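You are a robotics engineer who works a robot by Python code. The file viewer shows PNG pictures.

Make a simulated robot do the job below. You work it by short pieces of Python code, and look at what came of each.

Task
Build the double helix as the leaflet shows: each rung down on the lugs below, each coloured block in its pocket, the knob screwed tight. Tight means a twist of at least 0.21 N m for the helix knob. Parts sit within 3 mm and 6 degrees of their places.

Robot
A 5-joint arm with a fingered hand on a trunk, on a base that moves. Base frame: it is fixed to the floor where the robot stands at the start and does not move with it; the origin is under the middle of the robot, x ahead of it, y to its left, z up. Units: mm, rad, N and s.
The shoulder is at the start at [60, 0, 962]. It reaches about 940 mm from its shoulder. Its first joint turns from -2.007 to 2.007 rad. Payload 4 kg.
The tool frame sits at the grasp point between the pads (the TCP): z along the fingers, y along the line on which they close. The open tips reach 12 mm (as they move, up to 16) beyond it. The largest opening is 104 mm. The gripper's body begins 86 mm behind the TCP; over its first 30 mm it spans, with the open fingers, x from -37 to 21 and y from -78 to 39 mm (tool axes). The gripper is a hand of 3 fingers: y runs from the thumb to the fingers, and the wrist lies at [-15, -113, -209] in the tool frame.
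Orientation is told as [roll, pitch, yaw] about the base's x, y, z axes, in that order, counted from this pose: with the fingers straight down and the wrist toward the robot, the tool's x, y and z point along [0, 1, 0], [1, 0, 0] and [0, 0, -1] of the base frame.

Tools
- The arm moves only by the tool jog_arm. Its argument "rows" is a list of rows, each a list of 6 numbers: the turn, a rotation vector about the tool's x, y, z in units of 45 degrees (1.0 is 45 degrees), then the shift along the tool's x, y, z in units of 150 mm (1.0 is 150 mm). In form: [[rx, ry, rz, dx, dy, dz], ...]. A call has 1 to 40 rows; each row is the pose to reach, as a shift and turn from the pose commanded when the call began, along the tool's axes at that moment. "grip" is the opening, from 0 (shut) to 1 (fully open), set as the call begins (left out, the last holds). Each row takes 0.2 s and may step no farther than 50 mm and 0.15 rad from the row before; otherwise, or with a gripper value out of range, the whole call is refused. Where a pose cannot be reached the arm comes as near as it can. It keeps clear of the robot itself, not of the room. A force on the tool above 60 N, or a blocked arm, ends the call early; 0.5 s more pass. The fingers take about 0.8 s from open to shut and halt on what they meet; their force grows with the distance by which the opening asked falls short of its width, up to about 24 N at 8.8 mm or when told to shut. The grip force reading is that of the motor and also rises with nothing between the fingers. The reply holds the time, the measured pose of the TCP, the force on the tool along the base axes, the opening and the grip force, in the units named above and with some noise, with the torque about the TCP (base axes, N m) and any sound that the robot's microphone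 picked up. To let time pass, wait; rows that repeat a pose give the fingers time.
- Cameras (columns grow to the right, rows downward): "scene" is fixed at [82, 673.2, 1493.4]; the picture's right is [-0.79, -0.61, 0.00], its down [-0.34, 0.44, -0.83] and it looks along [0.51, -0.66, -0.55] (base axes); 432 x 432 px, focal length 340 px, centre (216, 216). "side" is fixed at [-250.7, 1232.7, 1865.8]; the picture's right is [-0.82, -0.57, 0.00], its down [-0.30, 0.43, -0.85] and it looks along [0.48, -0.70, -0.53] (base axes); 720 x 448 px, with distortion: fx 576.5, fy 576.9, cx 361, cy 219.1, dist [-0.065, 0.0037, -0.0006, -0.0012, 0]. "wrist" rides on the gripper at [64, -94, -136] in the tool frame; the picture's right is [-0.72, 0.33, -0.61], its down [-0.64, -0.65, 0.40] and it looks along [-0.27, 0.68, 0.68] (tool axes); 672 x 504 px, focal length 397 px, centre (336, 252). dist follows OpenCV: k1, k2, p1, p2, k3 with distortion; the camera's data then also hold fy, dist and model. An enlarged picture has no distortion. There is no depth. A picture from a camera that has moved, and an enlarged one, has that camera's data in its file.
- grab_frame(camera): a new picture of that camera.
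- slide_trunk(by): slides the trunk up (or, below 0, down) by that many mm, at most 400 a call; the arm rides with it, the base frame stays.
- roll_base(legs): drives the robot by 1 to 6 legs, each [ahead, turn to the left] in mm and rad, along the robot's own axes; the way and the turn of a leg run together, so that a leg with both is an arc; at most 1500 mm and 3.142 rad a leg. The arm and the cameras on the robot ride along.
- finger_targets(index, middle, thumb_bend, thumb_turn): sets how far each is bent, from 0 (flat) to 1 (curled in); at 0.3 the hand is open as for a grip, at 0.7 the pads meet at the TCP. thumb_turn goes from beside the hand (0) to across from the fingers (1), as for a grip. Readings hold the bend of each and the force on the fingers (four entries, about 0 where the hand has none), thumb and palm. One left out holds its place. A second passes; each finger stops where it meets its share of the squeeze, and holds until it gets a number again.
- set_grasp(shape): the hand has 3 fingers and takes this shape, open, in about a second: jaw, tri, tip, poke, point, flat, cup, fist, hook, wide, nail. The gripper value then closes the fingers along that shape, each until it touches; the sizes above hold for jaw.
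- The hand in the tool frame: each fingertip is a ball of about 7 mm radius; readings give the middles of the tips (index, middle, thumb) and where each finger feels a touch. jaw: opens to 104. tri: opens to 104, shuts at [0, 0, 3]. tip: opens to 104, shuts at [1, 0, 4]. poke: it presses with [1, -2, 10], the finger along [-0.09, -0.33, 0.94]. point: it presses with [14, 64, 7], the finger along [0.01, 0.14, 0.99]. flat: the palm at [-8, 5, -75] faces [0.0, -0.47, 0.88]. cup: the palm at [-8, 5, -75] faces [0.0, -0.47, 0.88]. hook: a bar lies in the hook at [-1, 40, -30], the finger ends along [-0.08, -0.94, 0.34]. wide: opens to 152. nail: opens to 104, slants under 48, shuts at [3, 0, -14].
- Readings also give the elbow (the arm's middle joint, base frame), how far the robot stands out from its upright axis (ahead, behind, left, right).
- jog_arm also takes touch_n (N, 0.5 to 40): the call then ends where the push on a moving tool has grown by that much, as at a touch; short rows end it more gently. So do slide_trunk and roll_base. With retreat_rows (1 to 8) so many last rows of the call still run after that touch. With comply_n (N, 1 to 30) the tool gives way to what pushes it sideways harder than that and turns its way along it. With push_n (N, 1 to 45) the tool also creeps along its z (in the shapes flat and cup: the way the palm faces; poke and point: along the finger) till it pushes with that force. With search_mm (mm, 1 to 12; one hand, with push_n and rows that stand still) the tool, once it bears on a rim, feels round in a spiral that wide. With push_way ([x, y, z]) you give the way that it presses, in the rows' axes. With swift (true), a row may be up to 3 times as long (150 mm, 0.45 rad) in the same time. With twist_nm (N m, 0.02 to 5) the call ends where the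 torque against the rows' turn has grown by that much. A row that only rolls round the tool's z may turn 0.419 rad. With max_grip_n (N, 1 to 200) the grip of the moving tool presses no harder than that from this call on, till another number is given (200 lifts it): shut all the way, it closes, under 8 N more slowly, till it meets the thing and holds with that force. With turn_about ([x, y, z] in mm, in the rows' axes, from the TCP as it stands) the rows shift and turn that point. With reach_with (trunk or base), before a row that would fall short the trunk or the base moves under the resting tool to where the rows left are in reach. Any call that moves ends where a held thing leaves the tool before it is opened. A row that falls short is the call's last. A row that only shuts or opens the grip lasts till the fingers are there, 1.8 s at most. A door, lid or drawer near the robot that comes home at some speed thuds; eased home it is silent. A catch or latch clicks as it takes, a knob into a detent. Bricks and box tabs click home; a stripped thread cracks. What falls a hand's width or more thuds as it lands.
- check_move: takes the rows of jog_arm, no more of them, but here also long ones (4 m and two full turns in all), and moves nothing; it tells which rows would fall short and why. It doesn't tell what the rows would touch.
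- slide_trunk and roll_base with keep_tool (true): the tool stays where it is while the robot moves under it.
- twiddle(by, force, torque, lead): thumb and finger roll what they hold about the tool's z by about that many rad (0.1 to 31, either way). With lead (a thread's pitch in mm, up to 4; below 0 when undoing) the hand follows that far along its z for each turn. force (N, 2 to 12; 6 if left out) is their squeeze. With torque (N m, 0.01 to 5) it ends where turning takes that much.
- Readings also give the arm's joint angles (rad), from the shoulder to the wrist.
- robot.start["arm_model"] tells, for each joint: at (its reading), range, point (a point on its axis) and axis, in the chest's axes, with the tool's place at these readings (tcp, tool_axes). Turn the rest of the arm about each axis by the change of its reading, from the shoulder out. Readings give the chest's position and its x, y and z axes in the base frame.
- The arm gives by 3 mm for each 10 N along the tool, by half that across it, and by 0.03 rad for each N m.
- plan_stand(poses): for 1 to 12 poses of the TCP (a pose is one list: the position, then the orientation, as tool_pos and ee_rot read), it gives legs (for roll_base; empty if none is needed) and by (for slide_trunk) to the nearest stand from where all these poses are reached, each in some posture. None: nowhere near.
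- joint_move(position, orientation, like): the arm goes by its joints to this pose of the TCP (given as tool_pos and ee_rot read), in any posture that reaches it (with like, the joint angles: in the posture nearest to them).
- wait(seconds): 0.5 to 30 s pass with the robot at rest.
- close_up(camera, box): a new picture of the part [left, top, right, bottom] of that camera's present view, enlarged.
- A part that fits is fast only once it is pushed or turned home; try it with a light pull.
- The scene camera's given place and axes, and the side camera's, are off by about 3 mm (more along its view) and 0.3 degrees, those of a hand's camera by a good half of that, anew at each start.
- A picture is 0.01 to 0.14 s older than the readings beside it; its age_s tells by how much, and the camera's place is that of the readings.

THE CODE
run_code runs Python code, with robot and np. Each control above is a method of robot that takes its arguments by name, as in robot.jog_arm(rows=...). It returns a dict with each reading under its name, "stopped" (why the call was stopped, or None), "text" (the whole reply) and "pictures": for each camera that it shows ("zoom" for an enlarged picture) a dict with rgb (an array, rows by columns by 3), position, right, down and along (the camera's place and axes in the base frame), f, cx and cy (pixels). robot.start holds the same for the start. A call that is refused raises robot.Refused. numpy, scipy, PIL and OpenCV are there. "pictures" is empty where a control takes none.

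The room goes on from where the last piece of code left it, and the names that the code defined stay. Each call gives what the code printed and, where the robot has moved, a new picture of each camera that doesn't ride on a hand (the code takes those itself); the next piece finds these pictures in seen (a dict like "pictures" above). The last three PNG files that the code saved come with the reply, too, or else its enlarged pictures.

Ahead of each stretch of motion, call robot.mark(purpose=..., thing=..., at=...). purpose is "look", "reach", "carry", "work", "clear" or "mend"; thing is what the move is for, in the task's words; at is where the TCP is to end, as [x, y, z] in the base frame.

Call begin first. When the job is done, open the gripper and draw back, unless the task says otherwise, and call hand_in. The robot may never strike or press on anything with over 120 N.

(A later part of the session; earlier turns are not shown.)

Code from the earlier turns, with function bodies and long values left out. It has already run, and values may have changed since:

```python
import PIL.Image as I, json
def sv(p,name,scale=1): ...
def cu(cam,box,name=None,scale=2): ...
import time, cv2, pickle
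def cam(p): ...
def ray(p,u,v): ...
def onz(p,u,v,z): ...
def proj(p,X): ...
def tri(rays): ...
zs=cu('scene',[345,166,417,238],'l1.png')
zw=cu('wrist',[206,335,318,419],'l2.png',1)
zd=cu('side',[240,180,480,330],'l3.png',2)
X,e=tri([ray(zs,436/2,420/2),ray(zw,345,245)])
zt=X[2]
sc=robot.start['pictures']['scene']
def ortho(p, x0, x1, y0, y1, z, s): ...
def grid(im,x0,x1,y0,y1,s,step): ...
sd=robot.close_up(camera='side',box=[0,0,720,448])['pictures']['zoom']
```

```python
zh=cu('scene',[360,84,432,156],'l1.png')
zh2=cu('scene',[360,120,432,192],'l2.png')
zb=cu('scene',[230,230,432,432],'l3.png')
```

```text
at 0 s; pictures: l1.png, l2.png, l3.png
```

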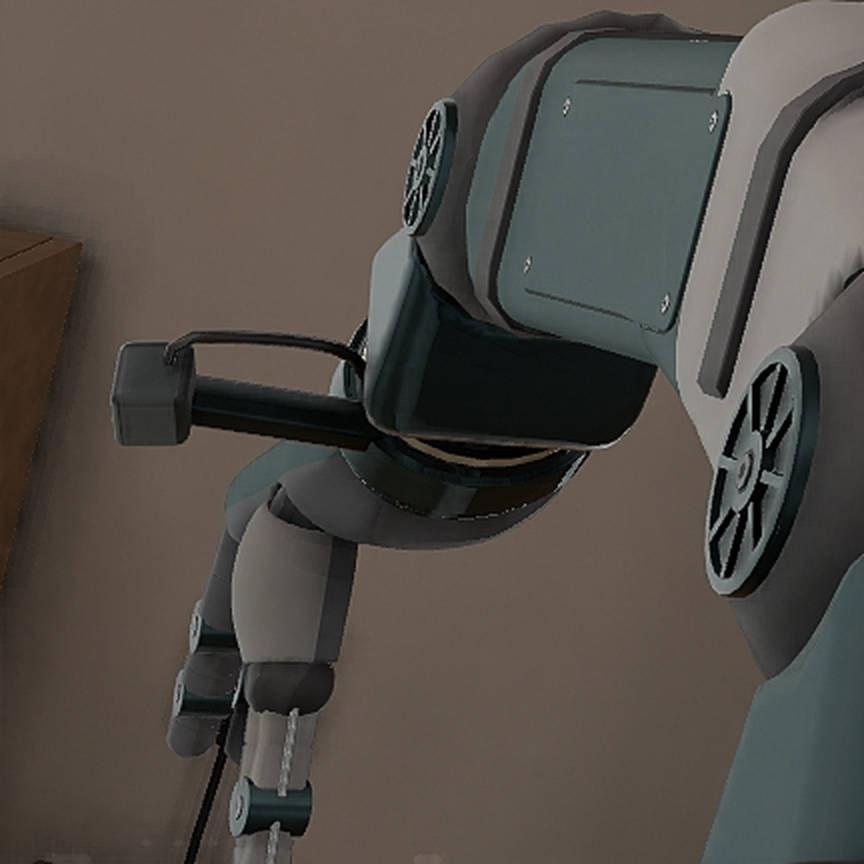

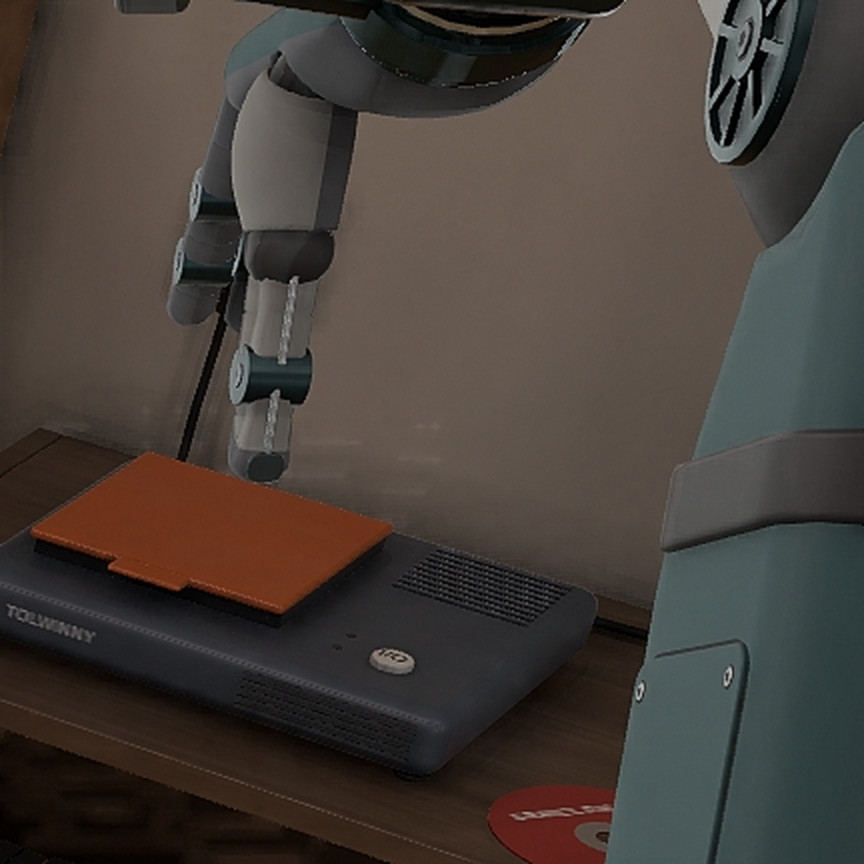

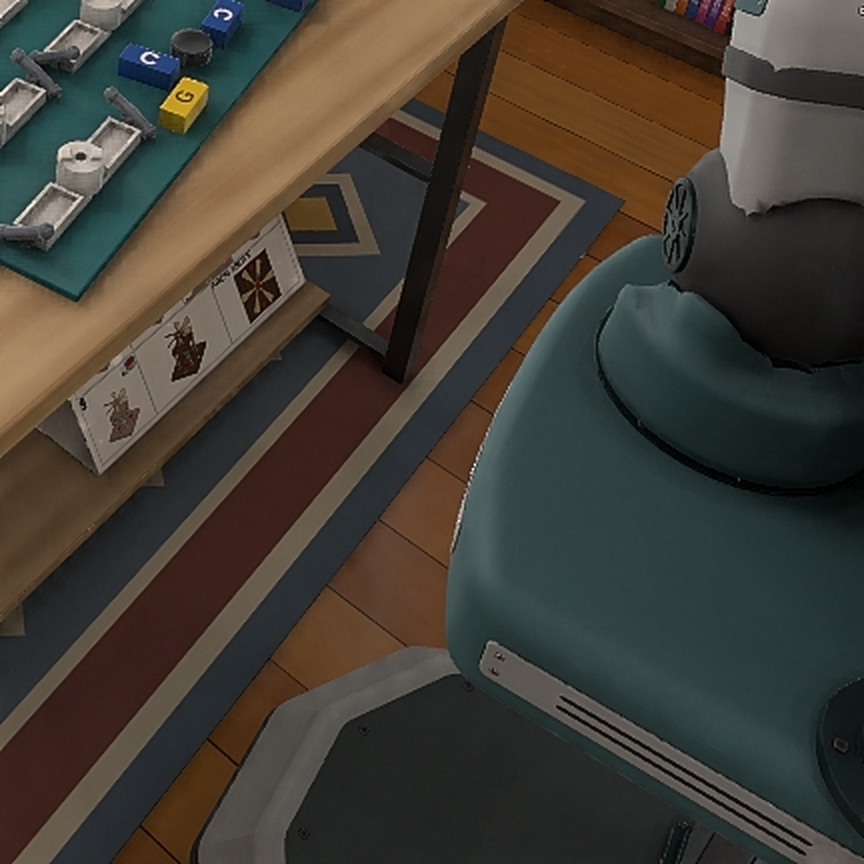

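```python
print('leg foot',onz(zb,396/2,380/2,0))
for z in (100,150,200,250): print(z,'shelf corner',onz(zb,328/2,300/2,z).round(),'shelf edge',onz(zb,0,625/2,z).round(),'bar at leg',onz(zb,385/2,345/2,z).round())
for z in (150,200,250,300): print(z,'base',[onz(zb,u/2,v/2,z).round()[:2] for u,v in [(410,648),(273,712),(200,830)]])
for z in (800,840): print(z,'carriage',[onz(zb,u/2,v/2,z).round()[:2] for u,v in [(450,600),(500,420),(640,240)]])
def avgcu(camn,box,n=4):
    zs_=[robot.close_up(camera=camn,box=box)['pictures']['zoom'] for i in range(n)]
    z=dict(zs_[0]); z['rgb']=np.mean([np.asarray(q['rgb'],float) for q in zs_],0)
    for k in('position','right','down','along'): z[k]=np.mean([q[k] for q in zs_],0)
    return z
zr=avgcu('scene',[224,246,270,292]); sv(zr,'l1.png',2.5); print({a:b for a,b in zr.items() if a!='rgb'})
zk=avgcu('scene',[252,222,292,262]); sv(zk,'l2.png',2.5)
zl=avgcu('scene',[138,278,168,308]); 
I.fromarray(np.clip(zl['rgb']*2,0,255).astype(np.uint8)).resize((864,864),I.LANCZOS).save('l3.png')
```

```text
leg foot [ 368.99634319 -660.30546184    0.        ]
100 shelf corner [ 468. -638.  100.] shelf edge [546. -33. 100.] bar at leg [ 382. -613.  100.]
150 shelf corner [ 454. -591.  150.] shelf edge [529.  -8. 150.] bar at leg [ 371. -567.  150.]
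200 shelf corner [ 440. -544.  200.] shelf edge [512.  17. 200.] bar at leg [ 360. -521.  200.]
250 shelf corner [ 426. -497.  250.] shelf edge [496.  43. 250.] bar at leg [ 349. -475.  250.]
150 base [array([ 201., -229.]), array([278., -92.]), array([282.,  40.])]
200 base [array([ 197., -195.]), array([271., -64.]), array([274.,  64.])]
250 base [array([ 192., -162.]), array([263., -35.]), array([267.,  87.])]
300 base [array([ 188., -128.]), array([256.,  -7.]), array([259., 111.])]
800 carriage [array([137., 171.]), array([156.,  45.]), array([ 133., -152.])]
840 carriage [array([134., 200.]), array([152.,  81.]), array([ 130., -105.])]
{'position': array([  82. ,  673.2, 1493.4]), 'right': array([-0.7947, -0.607 ,  0.    ]), 'down': array([-0.3359,  0.4398, -0.8329]), 'along': array([ 0.5056, -0.6619, -0.5534]), 'f': 3191.7, 'cx': -75.1, 'cy': -281.7, 'age_s': 0.101}
at 0 s; pictures: l1.png, l2.png, l3.png
```

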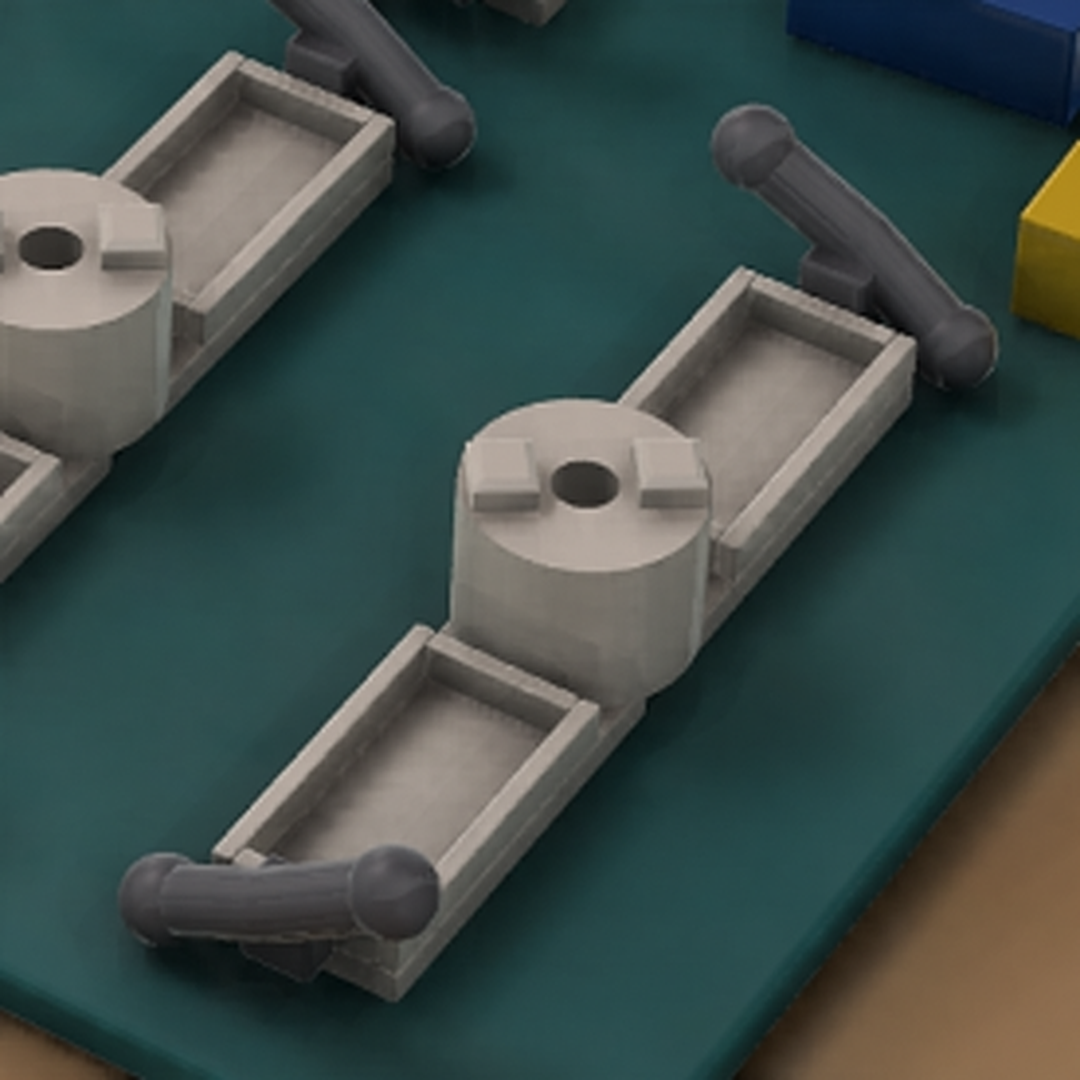

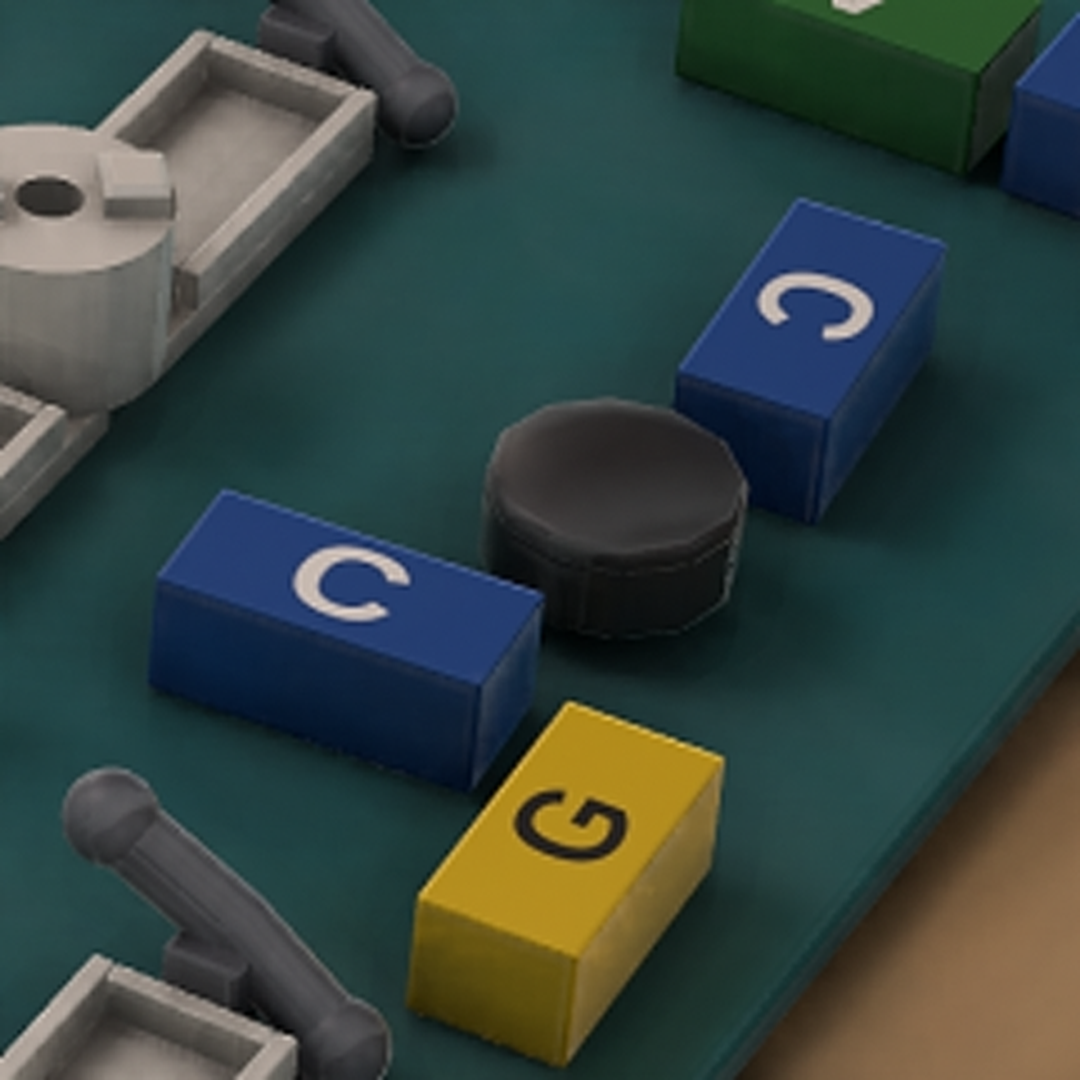

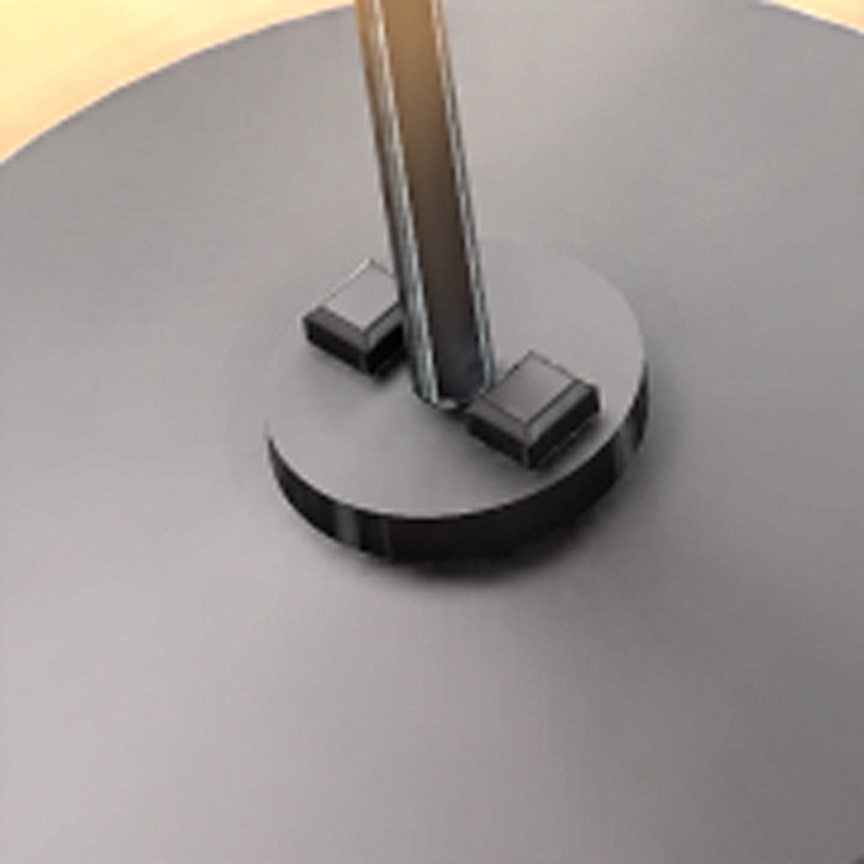

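```python
zm=785.
def height(p,top,bot,zb):
    B=onz(p,*bot,zb); o,d=ray(p,*top)
    X,e=tri([(o,d),(B,np.array([0,0,1.]))]); return B,X,e
s=2.5
B,X,e=height(zk,(577/s,955/s),(566/s,1067/s),zm); print('block corner',B,X,e)
hb=X[2]
c=[onz(zk,u/s,v/s,hb) for u,v in [(577,955),(418,897),(569,700),(725,758)]]; print(np.round(c,1),[np.linalg.norm(c[i]-c[i-1]).round(1) for i in range(4)])
c=[onz(zk,u/s,v/s,hb) for u,v in [(480,682),(156,578),(223,489),(544,592)]]; print(np.round(c,1),[np.linalg.norm(c[i]-c[i-1]).round(1) for i in range(4)])
B,X,e=height(zr,(916/s,341/s),(910/s,406/s),zm); print('pocket corner',B,X,e)
hp=X[2]
pts={'far L':(742,266),'far R':(916,341),'far inner R':(738,550),'near inner L':(418,624),'near inner R':(599,706),'near L':(213,850),'in far L':(752,287),'in far R':(885,345),'in near L':(431,650),'in near R':(568,712)}
for k,(u,v) in pts.items(): print(k,onz(zr,u/s,v/s,hp).round(1))
print('near R bottom',onz(zr,395/s,1001/s,zm).round(1))
for h in (20,22,24,26): print(h,'hole',onz(zr,585/s,484/s,zm+h).round(1))
X=onz(zr,585/s,484/s,zm+24); D=(X-zr['position'])@zr['along']; print('mm/px',D/zr['f']/s,'hub dia',254*D/zr['f']/s,'hole',68*D/zr['f']/s)
for nm,(u,v) in {'far hi':(753,145),'far lo':(956,347),'near lo':(163,899),'near hi':(394,892)}.items():
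    print(nm,[onz(zr,u/s,v/s,zm+h).round(1) for h in ((5,7,9) if 'lo' in nm else (21,24,27))])
print('ball dia',88*D/zr['f']/s)
s=2
Bc=onz(zl,455/s,388/s,781+16); print('rod foot',Bc)
D=(Bc-zl['position'])@zl['along']; print('rod dia',86*D/zl['f']/s,'boss',385*D/zl['f']/s)
l1=onz(zl,362/s,296/s,781+19); l2=onz(zl,535/s,388/s,781+19); print(l1,l2,np.degrees(np.arctan2(*(l1-l2)[1::-1])))
zt_=avgcu('scene',[130,215,160,245]); sv(zt_,'l1.png',2)
zs2=avgcu('scene',[122,260,186,324]); sv(zs2,'l2.png',2)
```

```text
block corner [430.80807189 -77.58030676 785.        ] [430.9449257  -77.51666461 801.92925689] [0.15, 0.15]
[[ 431.1  -77.5  801.9]
 [ 450.8  -75.3  801.9]
 [ 454.9 -117.8  801.9]
 [ 434.8 -119.4  801.9]] [np.float64(42.1), np.float64(19.9), np.float64(42.6), np.float64(20.1)]
[[ 465.  -114.3  801.9]
 [ 506.3 -107.9  801.9]
 [ 509.1 -128.1  801.9]
 [ 467.5 -134.1  801.9]] [np.float64(20.0), np.float64(41.8), np.float64(20.3), np.float64(42.0)]
pocket corner [451.95486031 -50.99410924 785.        ] [451.98628858 -50.97805065 796.32748048] [0.04, 0.04]
far L [478.3 -49.9 796.3]
far R [452.  -51.  796.3]
far inner R [449.3  -2.3 796.3]
near inner L [474.2  33.8 796.3]
near inner R [448.   32.4 796.3]
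near L [471.9  82.2 796.3]
in far L [474.9 -47.1 796.3]
in far R [454.9 -47.8 796.3]
in near L [470.3  36.8 796.3]
in near R [450.5  35.7 796.3]
near R bottom [446.   80.2 785. ]
20 hole [466.7   7.4 805. ]
22 hole [465.6   9.3 807. ]
24 hole [464.5  11.3 809. ]
26 hole [463.4  13.2 811. ]
mm/px 0.12661271263031276 hub dia 32.15962900809945 hole 8.60966445886127
far hi [array([484.7, -62. , 806. ]), array([483. , -58.8, 809. ]), array([481.2, -55.5, 812. ])]
far lo [array([450.5, -59.7, 790. ]), array([449.5, -57.6, 792. ]), array([448.4, -55.6, 794. ])]
near lo [array([475.5,  87.4, 790. ]), array([474.3,  89.1, 792. ]), array([473.2,  90.8, 794. ])]
near hi [array([445.2,  83. , 806. ]), array([443.6,  85.6, 809. ]), array([442.1,  88.2, 812. ])]
ball dia 11.141918711467525
rod foot [625.69413551 245.8101785  797.        ]
rod dia 8.286935027339766 boss 37.09848820378849
[639.31703085 244.64152097 800.        ] [617.25218443 242.99223737 800.        ] 4.274744833629761
at 0 s; pictures: l1.png, l2.png
```

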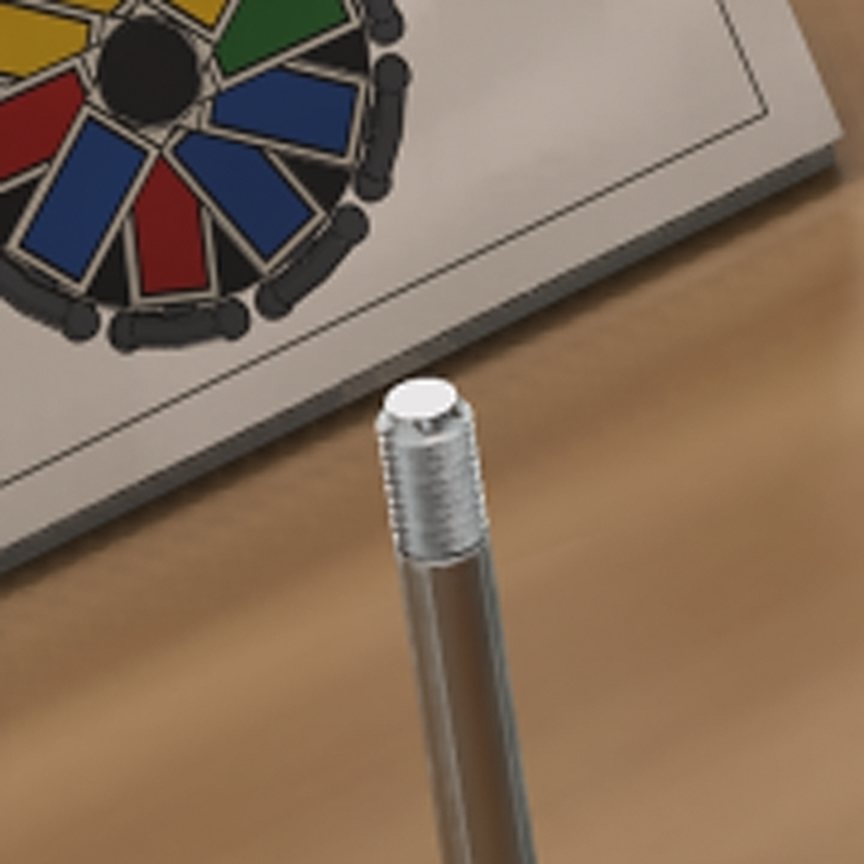

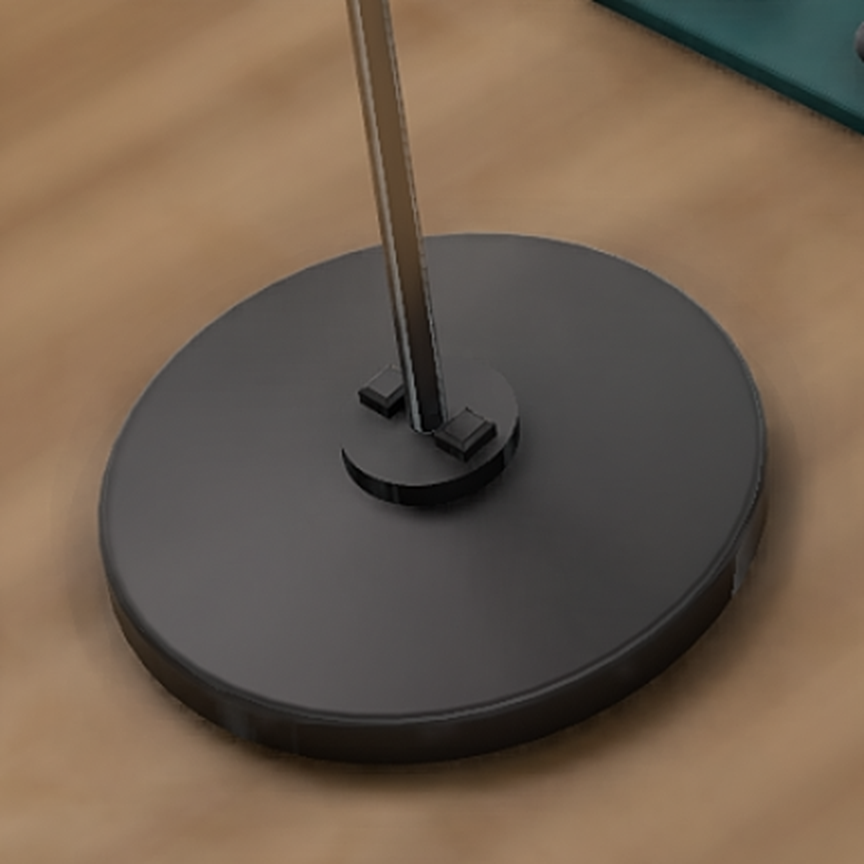

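```python
robot.mark(purpose='reach',thing='yellow G block',at=[455,-345,800])
r=robot.finger_targets(index=0.7,middle=0.8,thumb_bend=0.7,thumb_turn=0.55)
print(r['text'])
A_=np.array([0,0.602,0.7985]); B_=np.array([0,0.7985,-0.602])
def xba(t): t=np.array(t,float); return np.stack([t[...,0],t@B_,t@A_],-1).round(1)
print(xba(r['fingertips']))
FT=[(r['bend'],r['fingertips'])]
sv(robot.grab_frame(camera='wrist')['pictures']['wrist'],'l1.png')
cu('scene',[360,100,432,172],'l2.png');
```

```text
t: 1.3
tool_pos: [308.2, -572.6, 1019.7]
ee_rot: [0.008, 0.0, -1.196]
ft_force: [0.6, -0.3, 0.2]
mean force: [-0.13, 0.17, 0.02]
wrist_torque: [0.0, -0.02, 0.0]
opening: 20.6
grip_force: 0.0
shape: fingers
bend: [0.61, 0.73, 0.7, 0.81]
finger forces: [0.0, 0.0, 0.0, 0.0, 0.0, 0.0]
fingertips: [[7.4, 14.3, 6.2], [-10.9, 5.9, -5.8], [30.4, -11.5, 1.2]]
joint angles: [1.187, 0.361, 0.0, 1.419, 0.0, 0.714, 0.01]
elbow: [118.9, -146.7, 1266.7]
trunk travel left (down, up): [-475.0, 515.0]
robot x, y, heading: [2.2, 0.8, 0.004]
stands out: [345.0, 286.0, 326.0, 630.0]
chest position: [-0.2, -0.7, 962.5]
chest axes: [[1.0, 0.0, 0.0], [0.0, 1.0, 0.0001], [0.0, -0.0001, 1.0]]
[[  7.4   7.7  13.6]
 [-10.9   8.2  -1.1]
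 [ 30.4  -9.9  -6. ]]
at 1 s; pictures: scene, side, l1.png, l2.png
```

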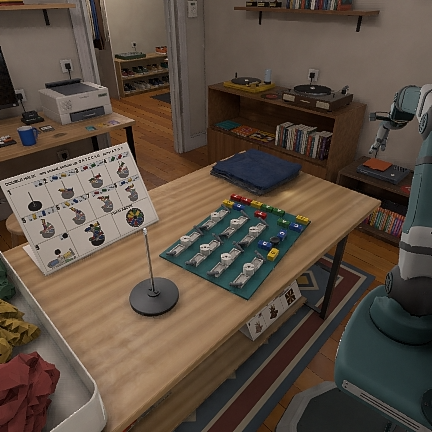

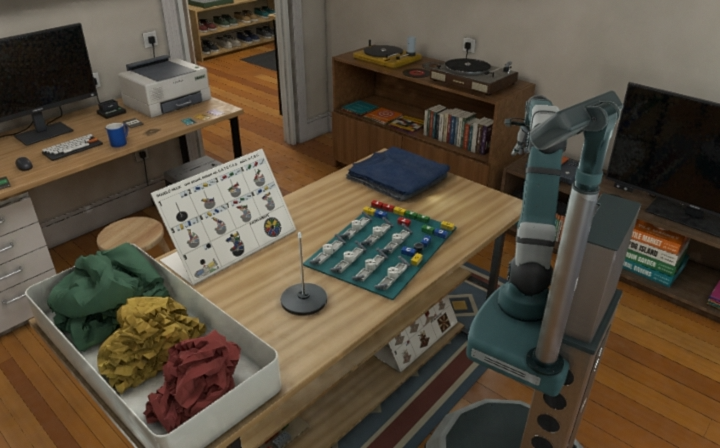

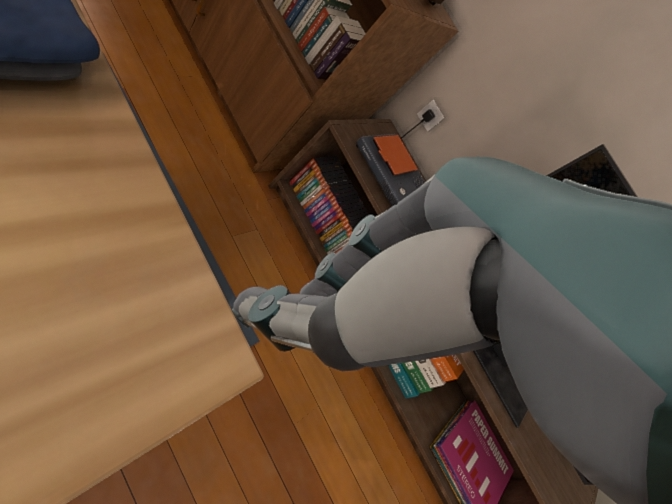

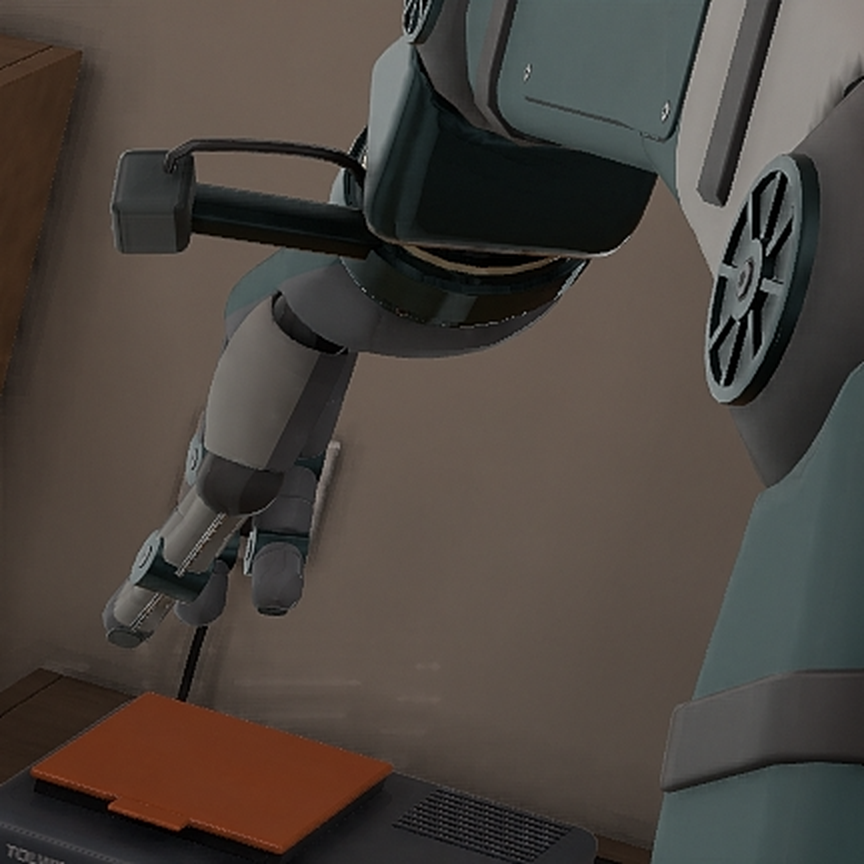

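```python
r=robot.grab_frame(camera='wrist'); print(r['text'])
r=robot.wait(seconds=0.5); print(r['text'])
print(xba(r['fingertips']))
```

```text
taken
t: 1.8
tool_pos: [308.2, -572.6, 1019.7]
ee_rot: [0.008, 0.0, -1.196]
ft_force: [0.2, -0.3, 0.4]
mean force: [0.28, -0.05, 0.16]
wrist_torque: [0.01, -0.02, 0.0]
opening: 23.4
grip_force: 0.1
shape: fingers
bend: [0.7, 0.79, 0.7, 0.74]
finger forces: [0.0, 0.1, 0.0, 0.0, 0.0, 0.0]
fingertips: [[6.1, 7.0, 3.7], [-10.3, -8.8, -15.2], [40.2, -10.3, -2.4]]
joint angles: [1.187, 0.361, 0.0, 1.419, 0.0, 0.714, 0.01]
elbow: [118.9, -146.7, 1266.7]
trunk travel left (down, up): [-475.0, 515.0]
robot x, y, heading: [2.2, 0.8, 0.004]
stands out: [354.0, 286.0, 326.0, 620.0]
chest position: [-0.2, -0.7, 962.5]
chest axes: [[1.0, 0.0, 0.0], [0.0, 1.0, 0.0001], [0.0, -0.0001, 1.0]]
[[  6.1   3.4   7.2]
 [-10.3   2.1 -17.4]
 [ 40.2  -6.8  -8.1]]
at 2 s; pictures: scene, side
```

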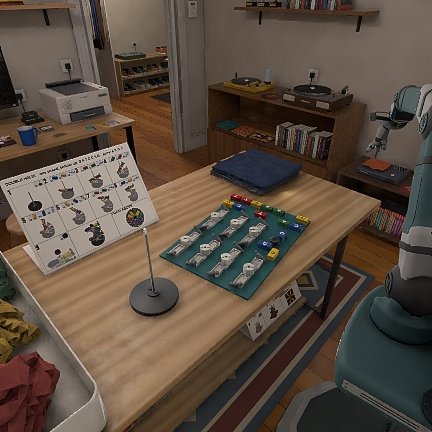

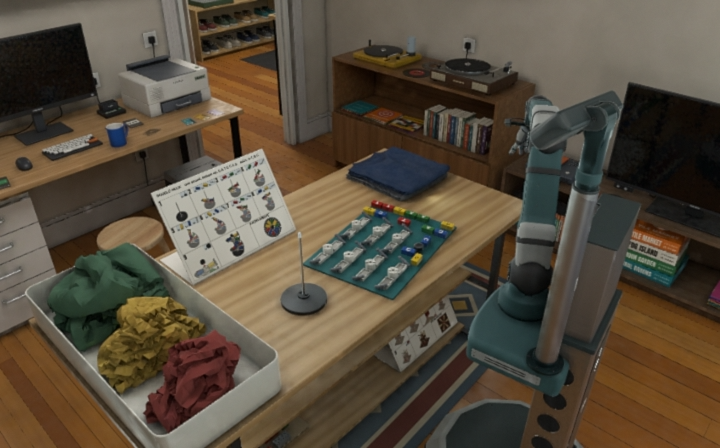

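```python
FT.append((r['bend'],r['fingertips']))
r=robot.finger_targets(index=0.75,middle=0.76,thumb_bend=0.77,thumb_turn=0.66)
print(r['bend'],r['fingertips'],r['finger forces']); print(xba(r['fingertips']))
FT.append((r['bend'],r['fingertips']))
w=robot.grab_frame(camera='wrist')['pictures']['wrist']
zw=cu('wrist',[180,150,460,360],'l1.png',1.5)
zh=cu('scene',[362,120,402,160],'l2.png');
zh2=cu('side',[490,90,580,180],'l3.png',1.5);
```

```text
[0.75, 0.76, 0.76, 0.73] [[4.5, -4.3, -3.3], [-9.8, -3.9, -7.0], [39.5, 2.4, -7.2]] [0.0, 0.0, 0.0, 0.1, 0.0, 0.0]
[[ 4.5 -1.4 -5.2]
 [-9.8  1.1 -7.9]
 [39.5  6.3 -4.3]]
at 3 s; pictures: scene, side, l1.png, l2.png, l3.png
```

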